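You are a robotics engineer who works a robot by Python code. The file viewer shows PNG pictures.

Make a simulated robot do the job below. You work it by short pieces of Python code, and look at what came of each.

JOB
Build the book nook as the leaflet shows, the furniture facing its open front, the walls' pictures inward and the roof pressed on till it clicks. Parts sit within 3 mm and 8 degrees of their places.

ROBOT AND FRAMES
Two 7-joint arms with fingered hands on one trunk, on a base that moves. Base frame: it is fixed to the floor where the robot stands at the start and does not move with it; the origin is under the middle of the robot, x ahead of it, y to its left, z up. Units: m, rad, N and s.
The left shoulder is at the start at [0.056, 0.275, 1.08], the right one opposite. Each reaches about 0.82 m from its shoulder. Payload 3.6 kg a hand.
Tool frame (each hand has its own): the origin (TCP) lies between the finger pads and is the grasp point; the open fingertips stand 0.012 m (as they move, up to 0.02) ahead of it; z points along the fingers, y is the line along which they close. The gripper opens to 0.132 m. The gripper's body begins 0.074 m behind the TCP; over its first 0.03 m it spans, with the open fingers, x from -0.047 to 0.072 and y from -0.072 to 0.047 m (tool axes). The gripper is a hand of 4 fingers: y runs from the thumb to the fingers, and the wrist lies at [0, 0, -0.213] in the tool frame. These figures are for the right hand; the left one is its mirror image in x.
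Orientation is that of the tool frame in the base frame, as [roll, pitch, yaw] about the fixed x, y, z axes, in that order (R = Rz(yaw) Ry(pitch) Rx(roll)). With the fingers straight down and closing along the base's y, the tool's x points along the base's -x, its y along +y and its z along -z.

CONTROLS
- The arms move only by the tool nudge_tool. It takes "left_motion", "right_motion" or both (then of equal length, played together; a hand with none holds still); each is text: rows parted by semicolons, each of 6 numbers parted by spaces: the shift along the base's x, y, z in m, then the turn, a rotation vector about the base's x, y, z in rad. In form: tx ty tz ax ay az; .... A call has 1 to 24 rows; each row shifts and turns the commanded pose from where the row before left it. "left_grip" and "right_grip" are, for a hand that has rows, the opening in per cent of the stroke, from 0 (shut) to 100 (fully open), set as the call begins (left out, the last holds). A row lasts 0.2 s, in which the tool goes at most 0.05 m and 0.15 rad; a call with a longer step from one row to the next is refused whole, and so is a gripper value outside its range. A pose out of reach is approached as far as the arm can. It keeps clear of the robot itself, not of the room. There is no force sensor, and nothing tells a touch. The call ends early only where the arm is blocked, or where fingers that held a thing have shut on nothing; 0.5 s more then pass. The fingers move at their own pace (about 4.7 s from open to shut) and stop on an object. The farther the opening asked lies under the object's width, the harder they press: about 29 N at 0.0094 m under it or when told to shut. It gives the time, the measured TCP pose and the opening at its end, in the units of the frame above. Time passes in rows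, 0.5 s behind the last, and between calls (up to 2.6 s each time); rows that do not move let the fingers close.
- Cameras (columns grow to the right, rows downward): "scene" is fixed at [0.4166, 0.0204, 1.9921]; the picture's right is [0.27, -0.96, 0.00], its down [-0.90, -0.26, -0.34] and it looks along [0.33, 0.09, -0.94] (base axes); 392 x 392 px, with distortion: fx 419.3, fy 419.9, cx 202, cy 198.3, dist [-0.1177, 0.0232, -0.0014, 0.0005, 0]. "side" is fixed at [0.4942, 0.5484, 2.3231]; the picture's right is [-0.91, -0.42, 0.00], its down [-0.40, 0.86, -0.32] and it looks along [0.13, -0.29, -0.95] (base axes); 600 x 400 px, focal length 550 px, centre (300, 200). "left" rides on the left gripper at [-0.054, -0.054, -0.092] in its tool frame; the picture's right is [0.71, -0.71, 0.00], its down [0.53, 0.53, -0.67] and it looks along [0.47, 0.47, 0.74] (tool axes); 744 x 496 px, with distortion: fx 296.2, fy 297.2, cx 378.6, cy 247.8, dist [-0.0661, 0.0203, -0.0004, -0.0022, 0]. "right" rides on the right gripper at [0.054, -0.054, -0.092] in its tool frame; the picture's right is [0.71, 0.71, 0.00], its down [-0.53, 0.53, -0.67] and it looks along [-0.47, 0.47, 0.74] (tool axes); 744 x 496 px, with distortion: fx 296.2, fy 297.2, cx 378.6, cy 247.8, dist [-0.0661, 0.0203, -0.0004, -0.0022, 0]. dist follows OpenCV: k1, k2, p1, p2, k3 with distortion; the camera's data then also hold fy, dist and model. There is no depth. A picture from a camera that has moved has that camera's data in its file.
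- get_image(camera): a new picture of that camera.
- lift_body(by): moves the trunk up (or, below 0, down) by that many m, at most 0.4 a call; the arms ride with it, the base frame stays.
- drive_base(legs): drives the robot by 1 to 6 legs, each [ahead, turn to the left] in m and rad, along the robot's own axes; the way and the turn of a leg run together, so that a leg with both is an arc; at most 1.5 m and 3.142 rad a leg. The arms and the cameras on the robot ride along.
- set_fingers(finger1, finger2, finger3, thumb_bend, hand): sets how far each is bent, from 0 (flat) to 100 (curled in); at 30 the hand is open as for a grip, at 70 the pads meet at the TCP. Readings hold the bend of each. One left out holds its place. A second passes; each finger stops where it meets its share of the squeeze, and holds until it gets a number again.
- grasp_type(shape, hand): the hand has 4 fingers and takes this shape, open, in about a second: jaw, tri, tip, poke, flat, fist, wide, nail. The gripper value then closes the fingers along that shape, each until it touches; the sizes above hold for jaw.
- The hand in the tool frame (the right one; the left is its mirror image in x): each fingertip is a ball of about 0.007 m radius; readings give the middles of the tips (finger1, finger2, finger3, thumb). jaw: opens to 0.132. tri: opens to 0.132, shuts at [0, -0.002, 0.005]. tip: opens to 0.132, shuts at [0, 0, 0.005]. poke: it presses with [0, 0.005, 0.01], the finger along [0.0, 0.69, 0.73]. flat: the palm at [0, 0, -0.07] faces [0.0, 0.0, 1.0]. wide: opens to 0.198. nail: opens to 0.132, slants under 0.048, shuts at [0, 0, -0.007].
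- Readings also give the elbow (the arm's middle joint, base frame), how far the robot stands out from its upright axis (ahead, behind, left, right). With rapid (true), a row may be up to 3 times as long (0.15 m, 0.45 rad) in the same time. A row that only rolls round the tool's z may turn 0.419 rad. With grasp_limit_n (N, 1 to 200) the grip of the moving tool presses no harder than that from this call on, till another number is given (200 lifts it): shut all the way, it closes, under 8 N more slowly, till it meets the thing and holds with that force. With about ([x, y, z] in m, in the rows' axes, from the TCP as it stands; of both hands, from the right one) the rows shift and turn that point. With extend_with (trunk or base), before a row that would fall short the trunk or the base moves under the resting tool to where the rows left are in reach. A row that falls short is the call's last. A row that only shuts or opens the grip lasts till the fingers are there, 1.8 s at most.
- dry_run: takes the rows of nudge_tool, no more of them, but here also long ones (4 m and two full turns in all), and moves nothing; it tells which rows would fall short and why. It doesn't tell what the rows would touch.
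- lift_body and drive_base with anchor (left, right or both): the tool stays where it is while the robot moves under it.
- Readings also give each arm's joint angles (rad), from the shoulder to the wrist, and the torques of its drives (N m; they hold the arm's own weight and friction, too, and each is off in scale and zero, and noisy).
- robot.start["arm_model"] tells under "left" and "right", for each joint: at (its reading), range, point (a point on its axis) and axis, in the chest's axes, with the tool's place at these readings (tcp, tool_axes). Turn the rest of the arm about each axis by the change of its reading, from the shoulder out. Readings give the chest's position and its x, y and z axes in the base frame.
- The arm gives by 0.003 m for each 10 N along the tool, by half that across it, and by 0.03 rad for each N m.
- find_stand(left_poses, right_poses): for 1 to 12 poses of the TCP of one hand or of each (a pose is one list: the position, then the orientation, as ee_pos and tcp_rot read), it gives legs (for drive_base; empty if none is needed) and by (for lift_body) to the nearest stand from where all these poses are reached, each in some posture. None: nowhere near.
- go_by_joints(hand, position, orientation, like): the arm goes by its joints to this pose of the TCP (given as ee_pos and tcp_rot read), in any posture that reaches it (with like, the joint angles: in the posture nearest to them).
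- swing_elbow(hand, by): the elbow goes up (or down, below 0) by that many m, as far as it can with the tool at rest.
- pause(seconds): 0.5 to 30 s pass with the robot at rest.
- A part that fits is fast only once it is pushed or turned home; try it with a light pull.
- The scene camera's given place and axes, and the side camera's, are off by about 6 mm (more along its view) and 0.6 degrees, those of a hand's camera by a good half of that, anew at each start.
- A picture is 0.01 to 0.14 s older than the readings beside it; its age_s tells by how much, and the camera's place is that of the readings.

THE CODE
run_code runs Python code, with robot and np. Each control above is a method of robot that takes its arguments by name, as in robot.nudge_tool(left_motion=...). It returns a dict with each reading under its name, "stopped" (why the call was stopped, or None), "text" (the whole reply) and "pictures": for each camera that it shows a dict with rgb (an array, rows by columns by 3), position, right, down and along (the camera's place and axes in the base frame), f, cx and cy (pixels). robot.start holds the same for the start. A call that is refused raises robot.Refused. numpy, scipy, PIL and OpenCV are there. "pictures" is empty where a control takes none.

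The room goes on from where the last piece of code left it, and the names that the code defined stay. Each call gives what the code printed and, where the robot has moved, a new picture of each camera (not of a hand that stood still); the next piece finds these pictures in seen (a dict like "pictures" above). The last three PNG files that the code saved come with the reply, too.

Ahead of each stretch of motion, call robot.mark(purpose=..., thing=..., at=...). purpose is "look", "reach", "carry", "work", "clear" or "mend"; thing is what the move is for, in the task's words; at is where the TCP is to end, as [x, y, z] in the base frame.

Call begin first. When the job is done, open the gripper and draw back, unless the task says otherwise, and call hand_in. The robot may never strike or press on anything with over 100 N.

Request:
begin()

```text
The code runs in /workdir/runs/start0.
time: 0.0
left_ee_pos: [0.4703, 0.3113, 1.1232]
left_tcp_rot: [-3.141, 0.0, -3.141]
left_width: 0.1318
left_shape: jaw
left_bend: [30.0, 30.0, 30.0, 30.0]
left_fingertips: [[-0.073, 0.0007, 0.0056], [0.0005, 0.0729, 0.0057], [0.0721, 0.0004, 0.0056], [-0.0008, -0.0731, 0.0053]]
left_joint angles: [1.881, 1.199, -1.136, 1.443, -1.213, 2.011, -0.803]
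left_joint torques: [12.12, 2.17, 5.21, -0.81, 0.07, 0.01, 0.05]
left_elbow: [0.2666, 0.4704, 1.2085]
right_ee_pos: [0.3417, -0.097, 1.1943]
right_tcp_rot: [-3.14, -0.002, 3.141]
right_width: 0.1318
right_shape: jaw
right_bend: [30.0, 30.0, 30.0, 30.0]
right_fingertips: [[0.0717, -0.0001, 0.0055], [-0.0001, 0.0722, 0.0047], [-0.0729, -0.0005, 0.0057], [0.0002, -0.0729, 0.0047]]
right_joint angles: [2.161, 0.812, -1.004, 1.567, 2.227, -2.011, -0.084]
right_joint torques: [14.23, 2.64, 2.97, -2.2, -0.08, -0.17, -0.04]
right_elbow: [0.2965, -0.3512, 1.2719]
trunk travel left (down, up): [-0.333, 0.342]
robot x, y, heading: [-0.0031, -0.0045, 0.002]
stands out: [0.552, 0.25, 0.536, 0.418]
chest position: [0.0168, -0.0003, 1.0567]
chest axes: [[0.9973, 0.0, -0.0735], [0.0, 1.0, 0.0], [0.0735, 0.0, 0.9973]]
at 0 s; pictures: scene, right, left, side
```

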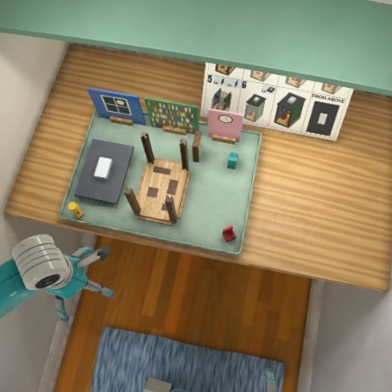

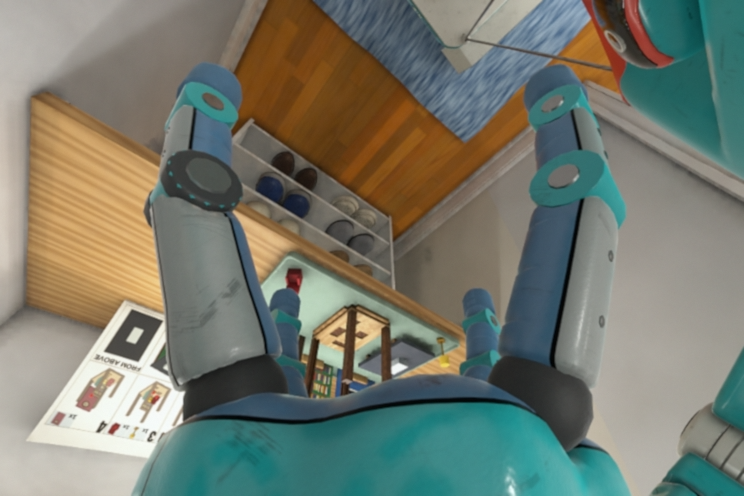

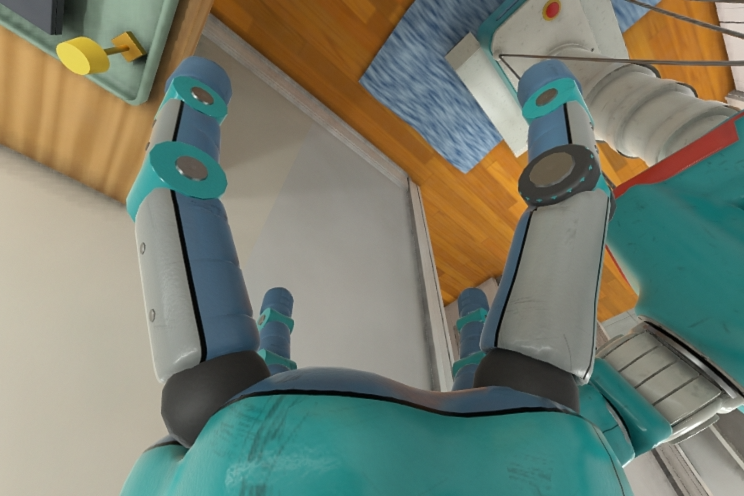

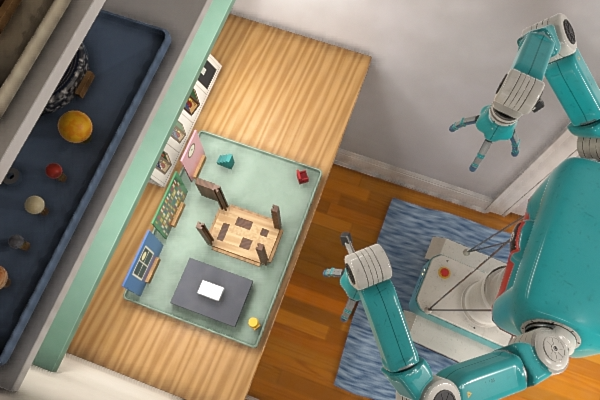

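```python
import cv2, json
from PIL import Image
print(robot.start.keys())
P=robot.start['pictures']
for k,v in P.items():
    print(k,{a:(b if a!='rgb' else b.shape) for a,b in v.items()})
def crop(pic,box,s,name):
    im=pic['rgb'] if isinstance(pic,dict) else pic
    x0,y0,x1,y1=box
    c=cv2.resize(im[y0:y1,x0:x1],None,fx=s,fy=s,interpolation=cv2.INTER_CUBIC)
    Image.fromarray(c).save(name)
crop(P['scene'],(50,50,370,270),4,'a.png')
crop(P['side'],(110,110,340,360),4,'b.png')
crop(P['right'],(10,280,200,470),5,'c.png')
print(robot.start['arm_model'])
```

```text
dict_keys(['stopped', 'text', 'time', 'left_ee_pos', 'left_tcp_rot', 'left_width', 'left_shape', 'left_bend', 'left_fingertips', 'left_joint angles', 'left_joint torques', 'left_elbow', 'right_ee_pos', 'right_tcp_rot', 'right_width', 'right_shape', 'right_bend', 'right_fingertips', 'right_joint angles', 'right_joint torques', 'right_elbow', 'trunk travel left (down, up)', 'robot x, y, heading', 'stands out', 'chest position', 'chest axes', 'pictures', 'arm_model'])
scene {'position': array([0.4166, 0.0204, 1.9921]), 'right': array([ 0.2733, -0.9619,  0.    ]), 'down': array([-0.9033, -0.2566, -0.3439]), 'along': array([ 0.3308,  0.094 , -0.939 ]), 'f': 419.3, 'cx': 202.0, 'cy': 198.3, 'fy': 419.9, 'dist': array([-0.1177,  0.0232, -0.0014,  0.0005,  0.    ]), 'model': 'radial', 'age_s': 0.05, 'rgb': (392, 392, 3)}
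right {'position': array([ 0.2866, -0.1508,  1.2851]), 'right': array([-7.068e-01,  7.074e-01,  3.000e-04]), 'down': array([0.5266, 0.5259, 0.668 ]), 'along': array([ 0.4723,  0.4723, -0.7442]), 'f': 296.2, 'cx': 378.6, 'cy': 247.8, 'fy': 297.2, 'dist': array([-0.0661,  0.0203, -0.0004, -0.0022,  0.    ]), 'model': 'radial', 'age_s': 0.055, 'rgb': (496, 744, 3)}
left {'position': array([0.524 , 0.2582, 1.2132]), 'right': array([-7.068e-01, -7.074e-01, -4.000e-04]), 'down': array([-0.5263,  0.5254,  0.6686]), 'along': array([-0.4728,  0.4728, -0.7436]), 'f': 296.2, 'cx': 378.6, 'cy': 247.8, 'fy': 297.2, 'dist': array([-0.0661,  0.0203, -0.0004, -0.0022,  0.    ]), 'model': 'radial', 'age_s': 0.022, 'rgb': (496, 744, 3)}
side {'position': array([0.4942, 0.5484, 2.3231]), 'right': array([-0.9086, -0.4177,  0.    ]), 'down': array([-0.3959,  0.8612, -0.3186]), 'along': array([ 0.1331, -0.2895, -0.9479]), 'f': 549.5, 'cx': 300.0, 'cy': 200.0, 'age_s': 0.023, 'rgb': (400, 600, 3)}
{'left': {'at': [1.88129, 1.19939, -1.13621, 1.44356, -1.21248, 2.01097, -0.80303], 'range': [[-1.15192, 2.96706], [-0.40143, 2.56563], [-2.56563, 2.56563], [0.03491, 2.51327], [-2.86234, 2.86234], [-2.00713, 2.00713], [-3.00197, 3.00197]], 'point': [[0.0189, 0.2146, 0.0015], [0.038, 0.2748, 0.0265], [0.0934, 0.3396, 0.0653], [0.2387, 0.4696, 0.1679], [0.3107, 0.4344, 0.2219], [0.4317, 0.3114, 0.3146], [0.4358, 0.3114, 0.2597]], 'axis': [[0.0003, -0.9553, -0.2955], [-0.3064, -0.2814, 0.9094], [-0.592, -0.6918, -0.4135], [0.5918, -0.0248, -0.8057], [-0.6178, 0.6281, -0.4731], [0.6924, 0.7197, 0.0512], [-0.0738, 0.0001, 0.9973]], 'slides': [False, False, False, False, False, False, False], 'tcp': [0.4474, 0.3114, 0.1023], 'tool_axes': [[-0.9973, -0.0003, -0.0738], [-0.0003, 1.0, -0.0001], [0.0738, -0.0001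, -0.9973]]}, 'right': {'at': [2.16072, 0.81088, -1.00287, 1.56783, 2.22791, -2.01097, -0.08465], 'range': [[-1.15192, 2.96706], [-0.40143, 2.56563], [-2.56563, 2.56563], [0.03491, 2.51327], [-2.86234, 2.86234], [-2.00713, 2.00713], [-3.00197, 3.00197]], 'point': [[0.0189, -0.2146, 0.0014], [0.0356, -0.2734, 0.0313], [0.1034, -0.3037, 0.0883], [0.2628, -0.3481, 0.2338], [0.2881, -0.2745, 0.2912], [0.2969, -0.098, 0.3755], [0.301, -0.098, 0.3207]], 'axis': [[-0.0003, -0.9553, 0.2955], [0.557, -0.2456, -0.7934], [0.7243, -0.3237, 0.6087], [-0.6881, -0.2846, 0.6675], [0.045, 0.9014, 0.4307], [0.9937, -0.0846, 0.0733], [0.0735, 0.0, -0.9973]], 'slides': [False, False, False, False, False, False, False], 'tcp': [0.3126, -0.098, 0.1632], 'tool_axes': [[-0.9973, 0.0001, -0.0735], [0.0001, 1.0, 0.0], [0.0735, 0.0, -0.9973]]}}
at 0 s; pictures: a.png, b.png, c.png
```

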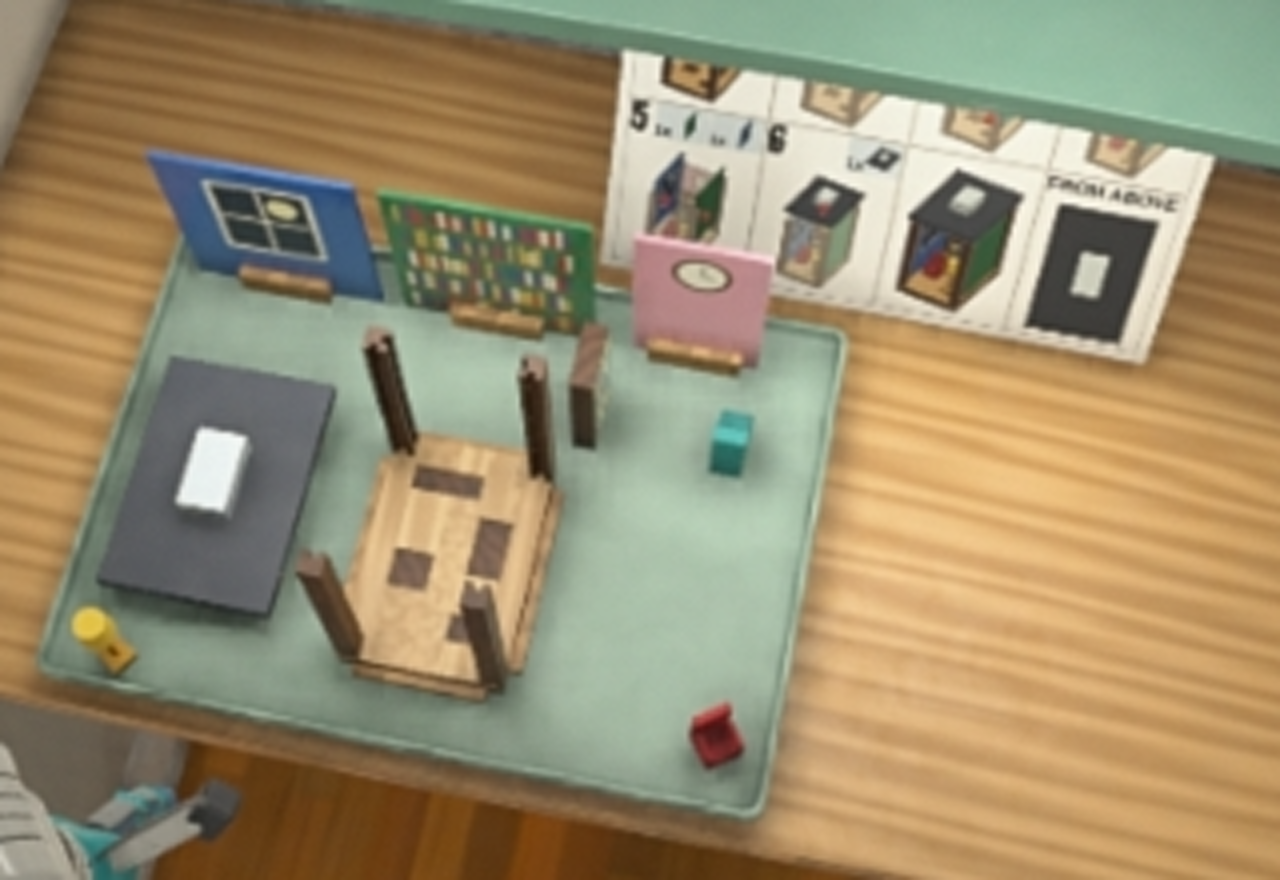

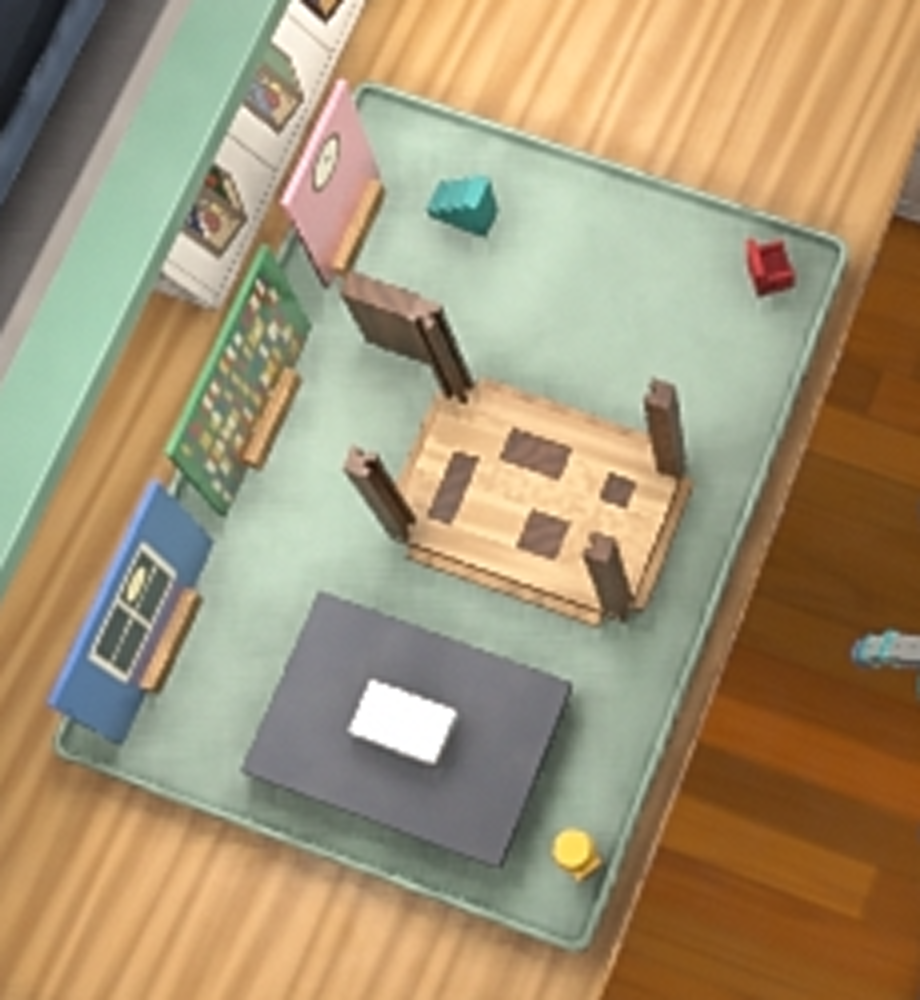

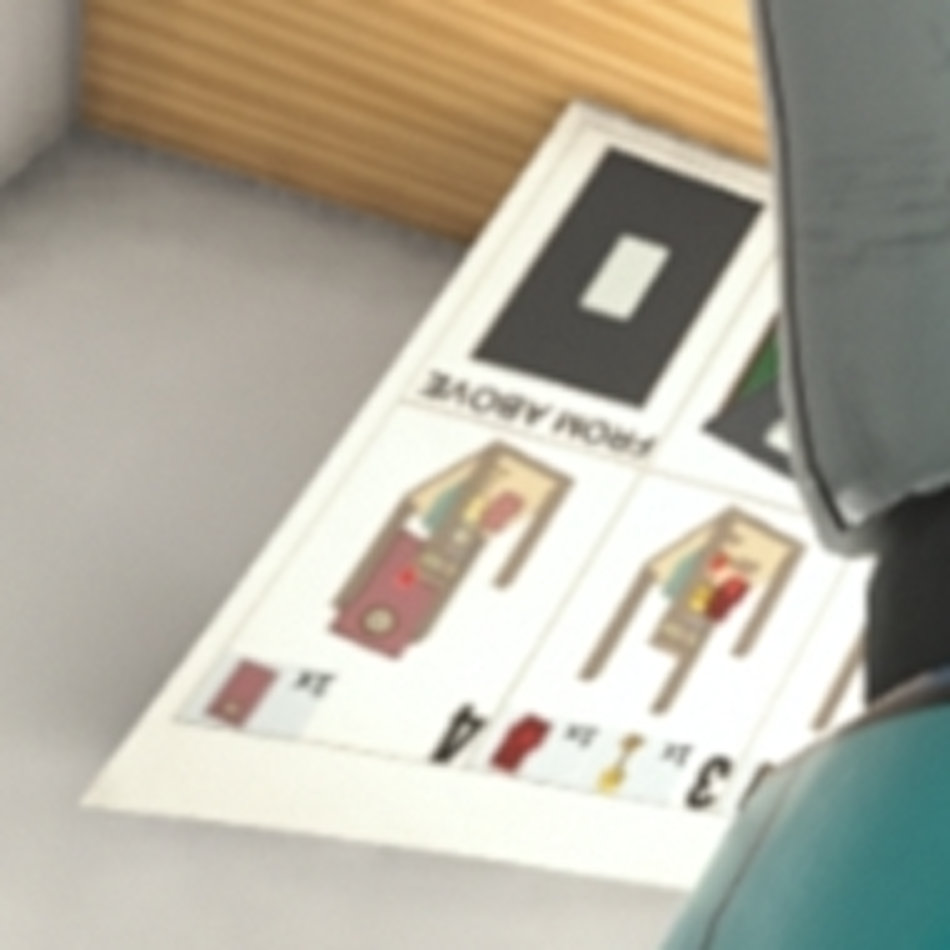

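```python
from scipy.spatial.transform import Rotation as Rot
def Kd(c):
    K=np.array([[c['f'],0,c['cx']],[0,c.get('fy',c['f']),c['cy']],[0,0,1.]])
    d=np.array(c.get('dist',np.zeros(5)),float)
    return K,d
def Rc(c):
    R=np.array([c['right'],c['down'],c['along']],float)
    u,s,vt=np.linalg.svd(R); return u@vt
def proj(c,X):
    X=np.atleast_2d(np.array(X,float)); K,d=Kd(c)
    Y=(X-c['position'])@Rc(c).T
    p,_=cv2.projectPoints(Y,np.zeros(3),np.zeros(3),K,d)
    return p[:,0]
def ray(c,uv):
    K,d=Kd(c)
    p=cv2.undistortPointsIter(np.array(uv,float).reshape(-1,1,2),K,d,None,None,(3,50,1e-9))[:,0]
    v=np.c_[p,np.ones(len(p))]@Rc(c)
    return v/np.linalg.norm(v,axis=1)[:,None]
def onz(c,uv,z):
    v=ray(c,uv); t=(z-c['position'][2])/v[:,2]
    return c['position']+v*t[:,None]
def tri(obs):
    A=np.zeros((3,3));b=np.zeros(3)
    for c,uv in obs:
        v=ray(c,uv)[0];M=np.eye(3)-np.outer(v,v);A+=M;b+=M@c['position']
    X=np.linalg.solve(A,b)
    return X,[np.round(proj(c,X)[0]-uv,1) for c,uv in obs]
def avg(cam,n=8):
    L=[robot.get_image(camera=cam)['pictures'][cam] for i in range(n)]
    c=dict(L[-1]); c['f32']=np.mean([l['rgb'].astype(np.float32) for l in L],0); c['rgb']=np.clip(c['f32']+.5,0,255).astype(np.uint8)
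    return c
np.set_printoptions(precision=4,suppress=True)
r=robot.get_image(camera='scene'); print(r['text'])
S0=avg('scene');D0=avg('side');R0=avg('right');L0=avg('left')
print(robot.get_image(camera='scene')['text'])
def sa(x,y): return (50+(x+.5)/4-.5,50+(y+.5)/4-.5)
def sb(x,y): return (110+(x+.5)/4-.5,110+(y+.5)/4-.5)
pairs={'trayBR':((845,332),(362,85)),'trayFR':((762,815),(845,243)),'trayFL':((40,668),(582,948)),
'roofBL':((172,357),(245,768)),'roofBR':((335,385),(322,593)),'roofFR':((268,610),(572,683)),'roofFL':((100,580),(500,862)),
'postBL':((377,336),(360,460)),'postBR':((535,364),(430,312)),'postFL':((313,562),(598,545)),'postFR':((477,590),(660,390)),
'blueTL':((148,153),(53,705)),'blueTR':((353,184),(155,482)),'greenTL':((378,192),(168,453)),'greenTR':((595,224),(266,248)),'pinkTL':((636,236),(283,203)),'pinkTR':((773,257),(343,80)),
'm_back':((447,482),(453,487)),'m_right':((491,548),(536,453)),'m_left':((410,568),(544,534)),'lamp':((91,623),(574,849)),'chair':((717,738),(770,267))}
for k,(a,b) in pairs.items():
    print(k,*tri([(S0,sa(*a)),(D0,sb(*b))]))
crop(S0,(110,110,260,250),7,'a.png')
crop(D0,(180,140,320,280),7,'b.png')
crop(R0,(260,250,470,410),5,'c.png')
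```

```text
taken
taken
trayBR [1.0657 0.0222 0.8533] [array([-1.8,  2.1]), array([-1.6, -2.4])]
trayFR [ 0.6879 -0.0104  0.8487] [array([-0.7,  1.2]), array([-1. , -0.9])]
trayFL [0.6433 0.511  0.8638] [array([-1.1,  1.7]), array([-1.7, -1.4])]
roofBL [0.8919 0.5002 0.8844] [array([-1.4,  2. ]), array([-1.9, -2. ])]
roofBR [0.9039 0.3757 0.8793] [array([-1.6,  2.3]), array([-2.1, -2.3])]
roofFR [0.7234 0.3616 0.883 ] [array([-1.4,  2.1]), array([-2. , -1.8])]
roofFL [0.7126 0.4853 0.884 ] [array([-1.1,  1.6]), array([-1.6, -1.4])]
postBL [0.8776 0.3117 1.0338] [array([-1.5,  2.1]), array([-1.8, -2. ])]
postBR [0.8842 0.2078 1.0343] [array([-1.8,  2.5]), array([-2. , -2.5])]
postFL [0.721  0.2995 1.031 ] [array([-1. ,  1.6]), array([-1.4, -1.3])]
postFR [0.7292 0.196  1.0354] [array([-1.2,  1.8]), array([-1.5, -1.5])]
blueTL [0.9787 0.519  1.0171] [array([-1.6,  2.3]), array([-2.2, -2.5])]
blueTR [0.9932 0.3726 1.0143] [array([-1.8,  2.4]), array([-2.1, -2.6])]
greenTL [0.9938 0.3536 1.0136] [array([-1.4,  2. ]), array([-1.7, -2.1])]
greenTR [1.009  0.2051 1.0091] [array([-2.2,  2.8]), array([-2.2, -3. ])]
pinkTL [1.0111 0.1746 1.0086] [array([-1.4,  1.8]), array([-1.4, -2. ])]
pinkTR [1.0166 0.0815 1.0133] [array([-1.8,  2.2]), array([-1.6, -2.4])]
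m_back [0.858  0.2727 0.8694] [array([-1.1,  1.7]), array([-1.5, -1.6])]
m_right [0.8179 0.2268 0.8672] [array([-1.2,  1.7]), array([-1.5, -1.6])]
m_left [0.786  0.2771 0.8719] [array([-1.1,  1.7]), array([-1.5, -1.5])]
lamp [0.6685 0.4608 0.9296] [array([-1.3,  2. ]), array([-2. , -1.7])]
chair [0.7278 0.0339 0.8638] [array([-0.9,  1.4]), array([-1.2, -1.2])]
at 0 s; pictures: a.png, b.png, c.png
```

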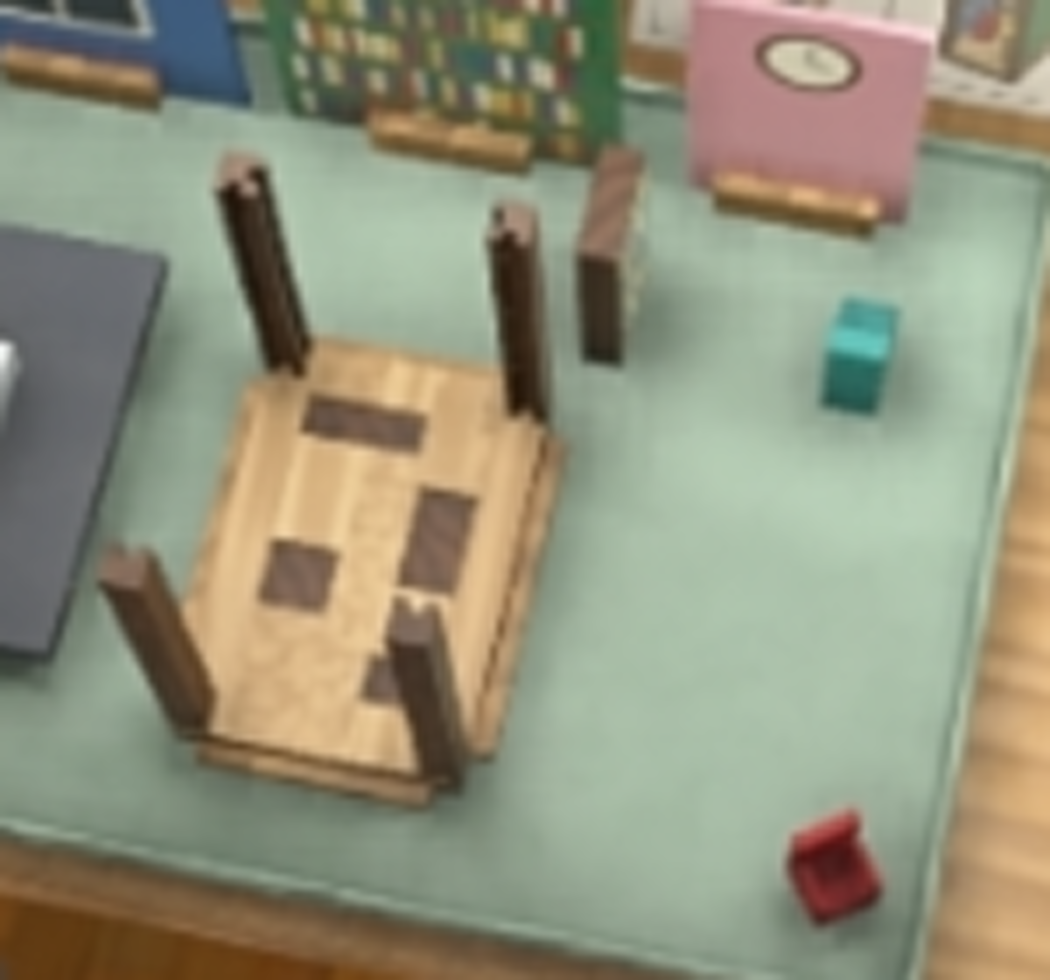

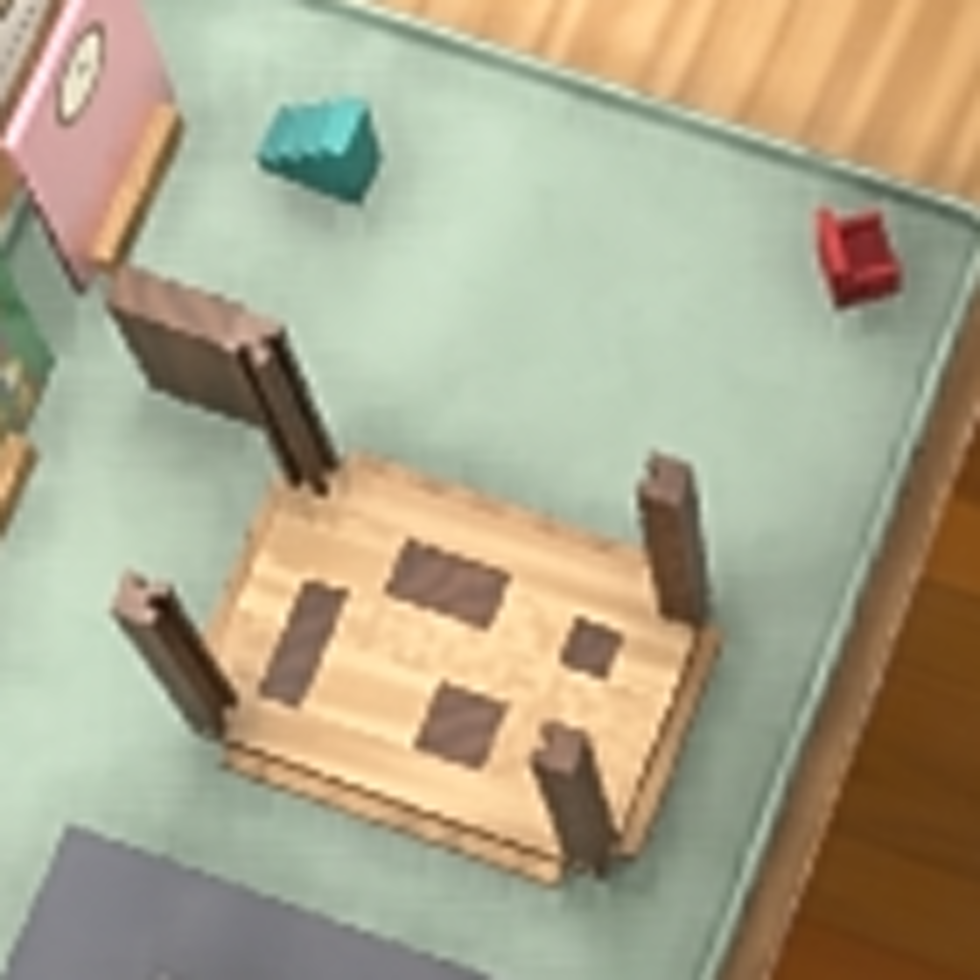

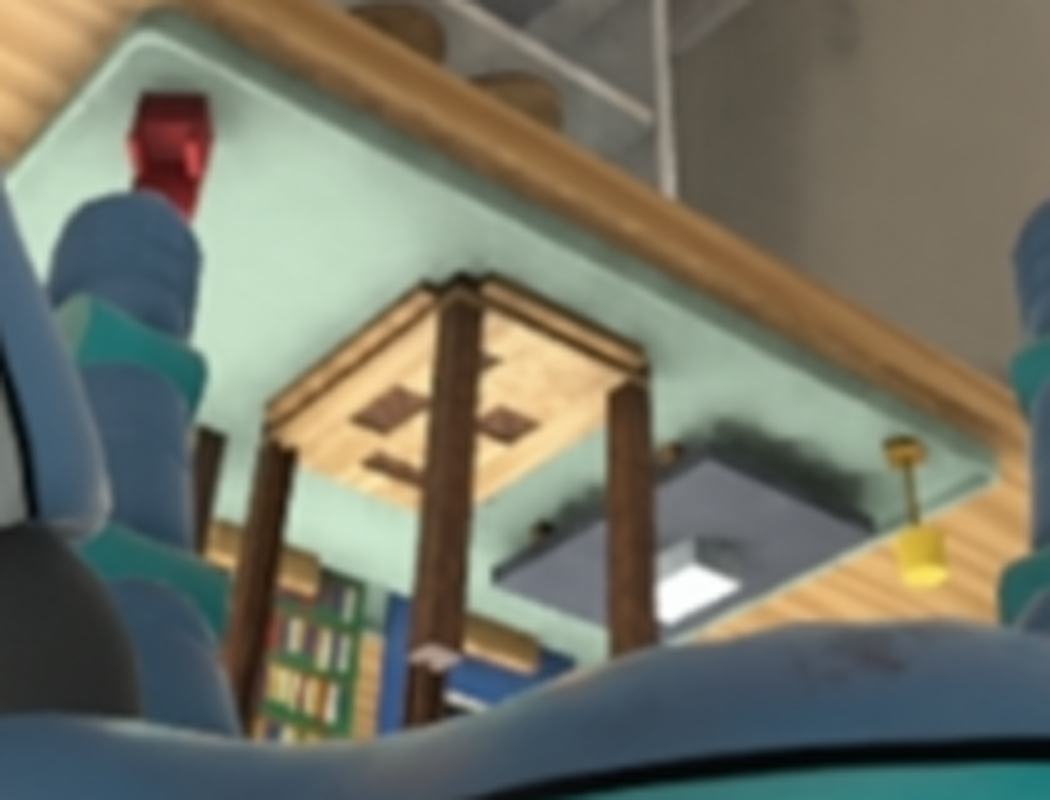

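```python
crop(S0,(0,0,392,392),3,'a.png')
crop(D0,(0,0,600,400),2.5,'b.png')
crop(R0,(0,0,744,496),2,'c.png')
```

```text
at 0 s; pictures: a.png, b.png, c.png
```

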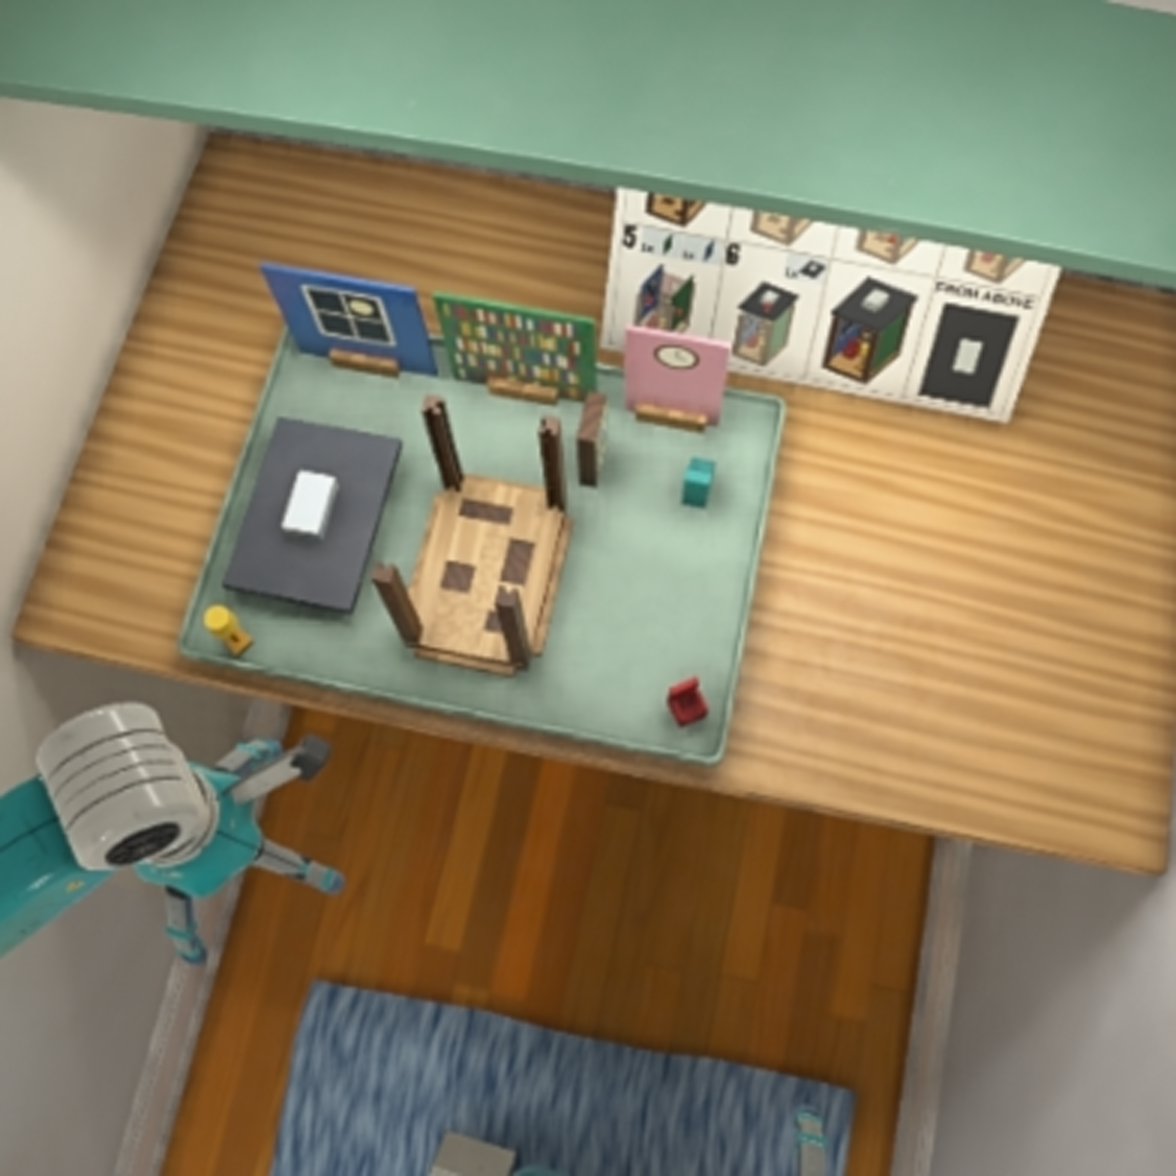

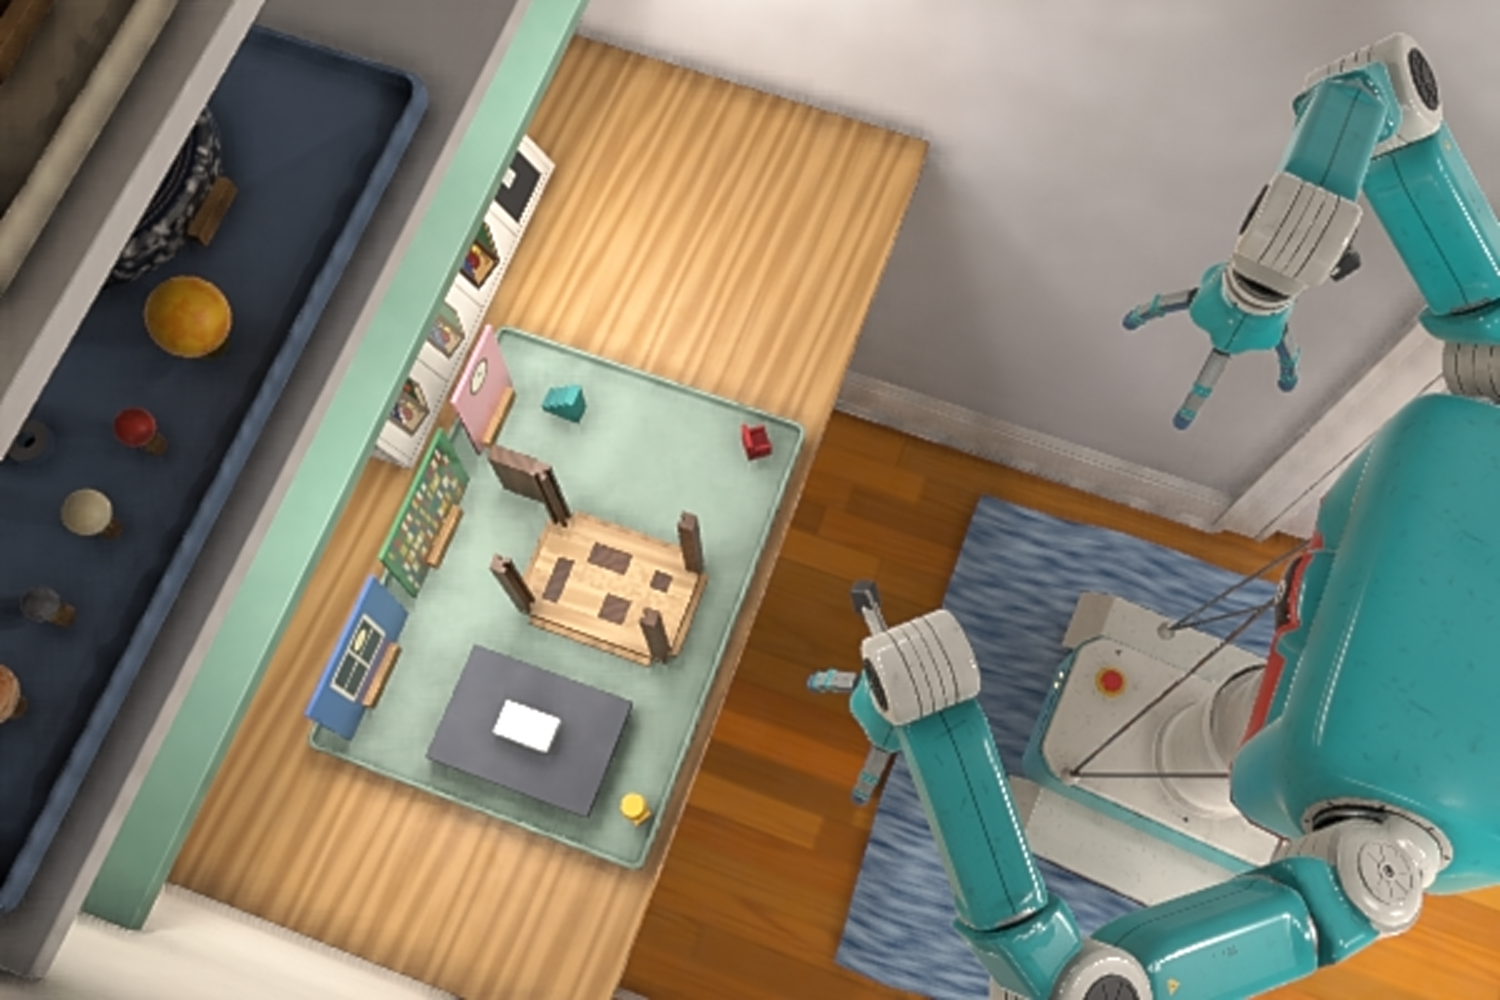

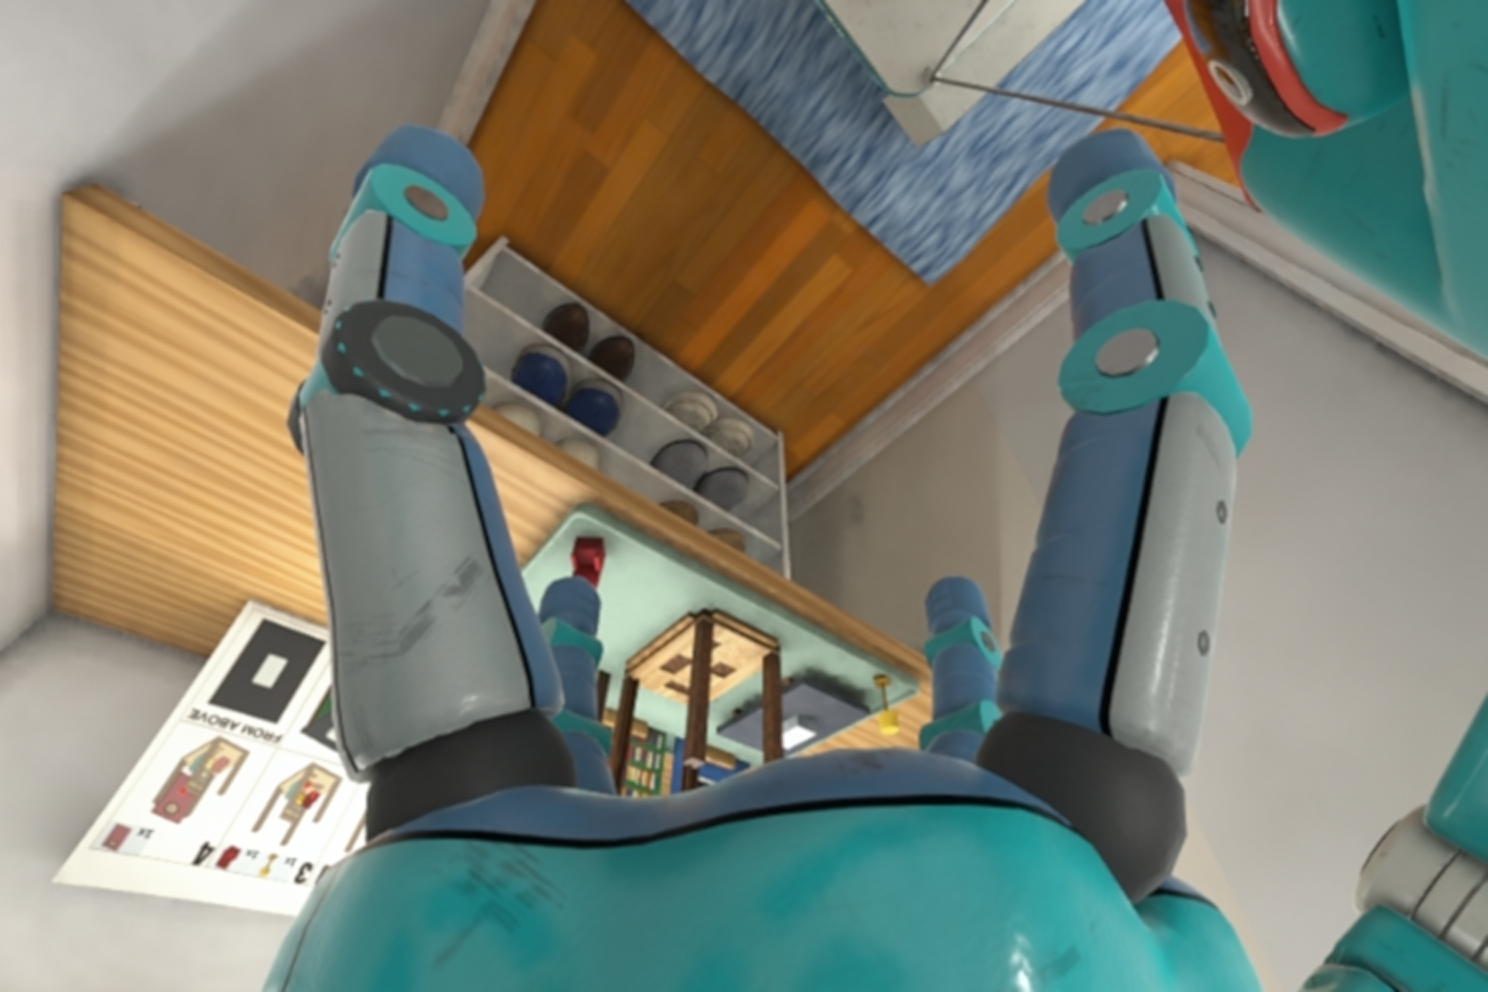

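```python
def s3(x,y): return ((x+.5)/3-.5,(y+.5)/3-.5)
def d3(x,y): return ((x+.5)/2.5-.5,(y+.5)/2.5-.5)
def r2(x,y): return ((x+.5)/2-.5,(y+.5)/2-.5)
def plane(c,a,b):
    v=ray(c,[a,b]);n=np.cross(v[0],v[1]);n/=np.linalg.norm(n);return n,n@c['position']
def line(p1,p2,ys):
    for y in ys: print(np.linalg.solve(np.array([p1[0],p2[0],[0,1,0]]),[p1[1],p2[1],y]))
print('shelf lower edge');line(plane(S0,s3(0,97),s3(1170,287)),plane(D0,d3(142,930),d3(590,0)),[-.3,0,.3,.6])
print('shelf upper edge');line(plane(S0,s3(0,78),s3(1170,268)),plane(D0,d3(138,908),d3(578,0)),[-.3,0,.3,.6])
print('table FR',tri([(S0,s3(1165,873)),(D0,d3(929,143)),(R0,r2(62,192))]))
print('table FL',onz(S0,s3(14,635),.85),'BL',onz(S0,s3(210,132),.85),'BR',onz(R0,r2(50,610),.85))
print('floor left',onz(S0,[s3(292,710),s3(162,1170)],0),'right',onz(S0,[s3(935,840),s3(888,1170)],0))
print('rack',onz(R0,[r2(505,240),r2(782,432)],0))
print('base',onz(D0,[d3(1080,592),d3(1010,780)],0.2),onz(R0,r2(918,145),.1))
print('leaflet BR',tri([(S0,s3(1008,421)),(D0,d3(555,165)),(R0,r2(249,601))]))
print(onz(S0,s3(605,347),.85))
for h,y in (('right',0.15),):
  pass
print(robot.find_stand(right_poses=[[0.95,0.18,0.95,np.pi,0,np.pi],[1.01,0.13,1.2,np.pi,0,np.pi],[0.99,0.44,1.2,np.pi,0,np.pi],[0.67,0.46,0.92,np.pi,0,np.pi],[0.73,0.03,0.87,np.pi,0,np.pi]]))
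```

```text
shelf lower edge
[ 0.9804 -0.3     1.2987]
[0.9538 0.     1.3034]
[0.9271 0.3    1.3081]
[0.9005 0.6    1.3127]
shelf upper edge
[ 0.9852 -0.3     1.3119]
[0.9577 0.     1.3181]
[0.9303 0.3    1.3244]
[0.9028 0.6    1.3306]
table FR (array([ 0.6969, -0.4208,  0.8554]), [array([-3.5, -1. ]), array([ 0.1, -1.6]), array([-5.2, -4.4])])
table FL [[0.62   0.6839 0.85  ]] BL [[1.2406 0.7308 0.85  ]] BR [[ 1.3311 -0.3699  0.85  ]]
floor left [[ 0.7842  0.6641  0.    ]
 [ 0.0553  0.6112 -0.    ]] right [[ 0.863  -0.3961  0.    ]
 [ 0.3593 -0.4295 -0.    ]]
rack [[ 0.9651 -0.2327  0.    ]
 [ 0.895   0.5491  0.    ]]
base [[ 0.2511 -0.1798  0.2   ]
 [ 0.245   0.1432  0.2   ]] [[0.2411 0.2109 0.1   ]]
leaflet BR (array([ 1.1031, -0.1978,  0.8618]), [array([-3.9,  0.9]), array([-0.6, -2.3]), array([-2.8, -0.9])])
[[1.0848 0.2125 0.85  ]]
{'stopped': None, 'text': 'legs: [[0.0, 0.62], [0.6452, 0.0], [0.0, -0.358]]\nby: 0.3', 'legs': [[0.0, 0.62], [0.6452, 0.0], [0.0, -0.358]], 'by': 0.3, 'pictures': {}}
at 0 s; pictures: scene, side
```

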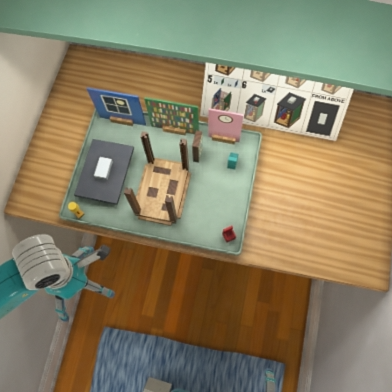

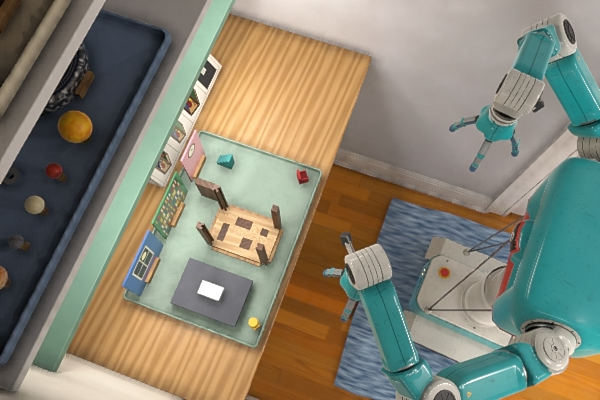

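```python
for z in (0.85,1.0,1.15): print(z,onz(D0,[d3(1232,780),d3(1250,720),d3(1277,600),d3(1316,520)],z))
print('rod base',tri([(D0,d3(1073,773)),(L0,(500,56)),(R0,r2(931,77))]))
print('chest ring',tri([(D0,d3(1283,595)),(R0,r2(1230,82))]))
crop(D0,(430,0,600,190),6,'a.png')
crop(D0,(300,210,460,400),6,'b.png')
crop(S0,(0,220,130,330),8,'c.png')
AM=robot.start['arm_model']
def fk(hand,q):
    m=AM[hand];R=np.eye(3);t=np.zeros(3);pts=[];axs=[]
    for i in range(7):
        p=np.array(m['point'][i]);a=np.array(m['axis'][i]);a/=np.linalg.norm(a)
        pts.append(R@p+t);axs.append(R@a)
        Ri=Rot.from_rotvec(a*(q[i]-m['at'][i])).as_matrix()
        t=R@(p-Ri@p)+t;R=R@Ri
    return R@np.array(m['tcp'])+t,R@np.array(m['tool_axes']).T,np.array(pts),np.array(axs)
st=robot.start
C=np.array(st['chest axes']).T;cp=np.array(st['chest position'])
for h in('left','right'):
    p,R,pts,axs=fk(h,st[h+'_joint angles']);print(h,C@p+cp,C@R,pts@C.T+cp,sep='\n')
```

```text
0.85 [[ 0.1077  0.1691  0.85  ]
 [ 0.1103  0.1003  0.85  ]
 [ 0.1246 -0.0392  0.85  ]
 [ 0.1132 -0.1466  0.85  ]]
1.0 [[ 0.1471  0.2077  1.    ]
 [ 0.1494  0.1459  1.    ]
 [ 0.1623  0.0206  1.    ]
 [ 0.152  -0.0758  1.    ]]
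1.15 [[ 0.1864  0.2463  1.15  ]
 [ 0.1885  0.1915  1.15  ]
 [ 0.1999  0.0805  1.15  ]
 [ 0.1908 -0.005   1.15  ]]
rod base (array([0.175 , 0.1067, 0.2399]), [array([-2.3,  0.4]), array([ 2.1, -0.1]), array([ 1. , -1.1])])
chest ring (array([0.1606, 0.0113, 0.9922]), [array([-1.7, -0.3]), array([ 5.5, -4.3])])
left
[0.4707 0.3111 1.1258]
[[-1.     -0.0007  0.0003]
 [-0.0007  1.     -0.0001]
 [-0.0003 -0.     -1.    ]]
[[0.0358 0.2143 1.0568]
 [0.0566 0.2745 1.0803]
 [0.1148 0.3393 1.1149]
 [0.2673 0.4692 1.2065]
 [0.3431 0.4341 1.2551]
 [0.4706 0.3111 1.3387]
 [0.4707 0.3111 1.2836]]
right
[ 0.3411 -0.0987  1.1966]
[[-1.      0.0032  0.0008]
 [ 0.0032  1.      0.0001]
 [-0.0008  0.0001 -1.    ]]
[[ 0.0358 -0.2149  1.0567]
 [ 0.0546 -0.2737  1.0853]
 [ 0.1264 -0.3041  1.1372]
 [ 0.2959 -0.3487  1.2706]
 [ 0.3255 -0.2752  1.326 ]
 [ 0.3409 -0.0987  1.4095]
 [ 0.341  -0.0987  1.3545]]
at 0 s; pictures: a.png, b.png, c.png
```

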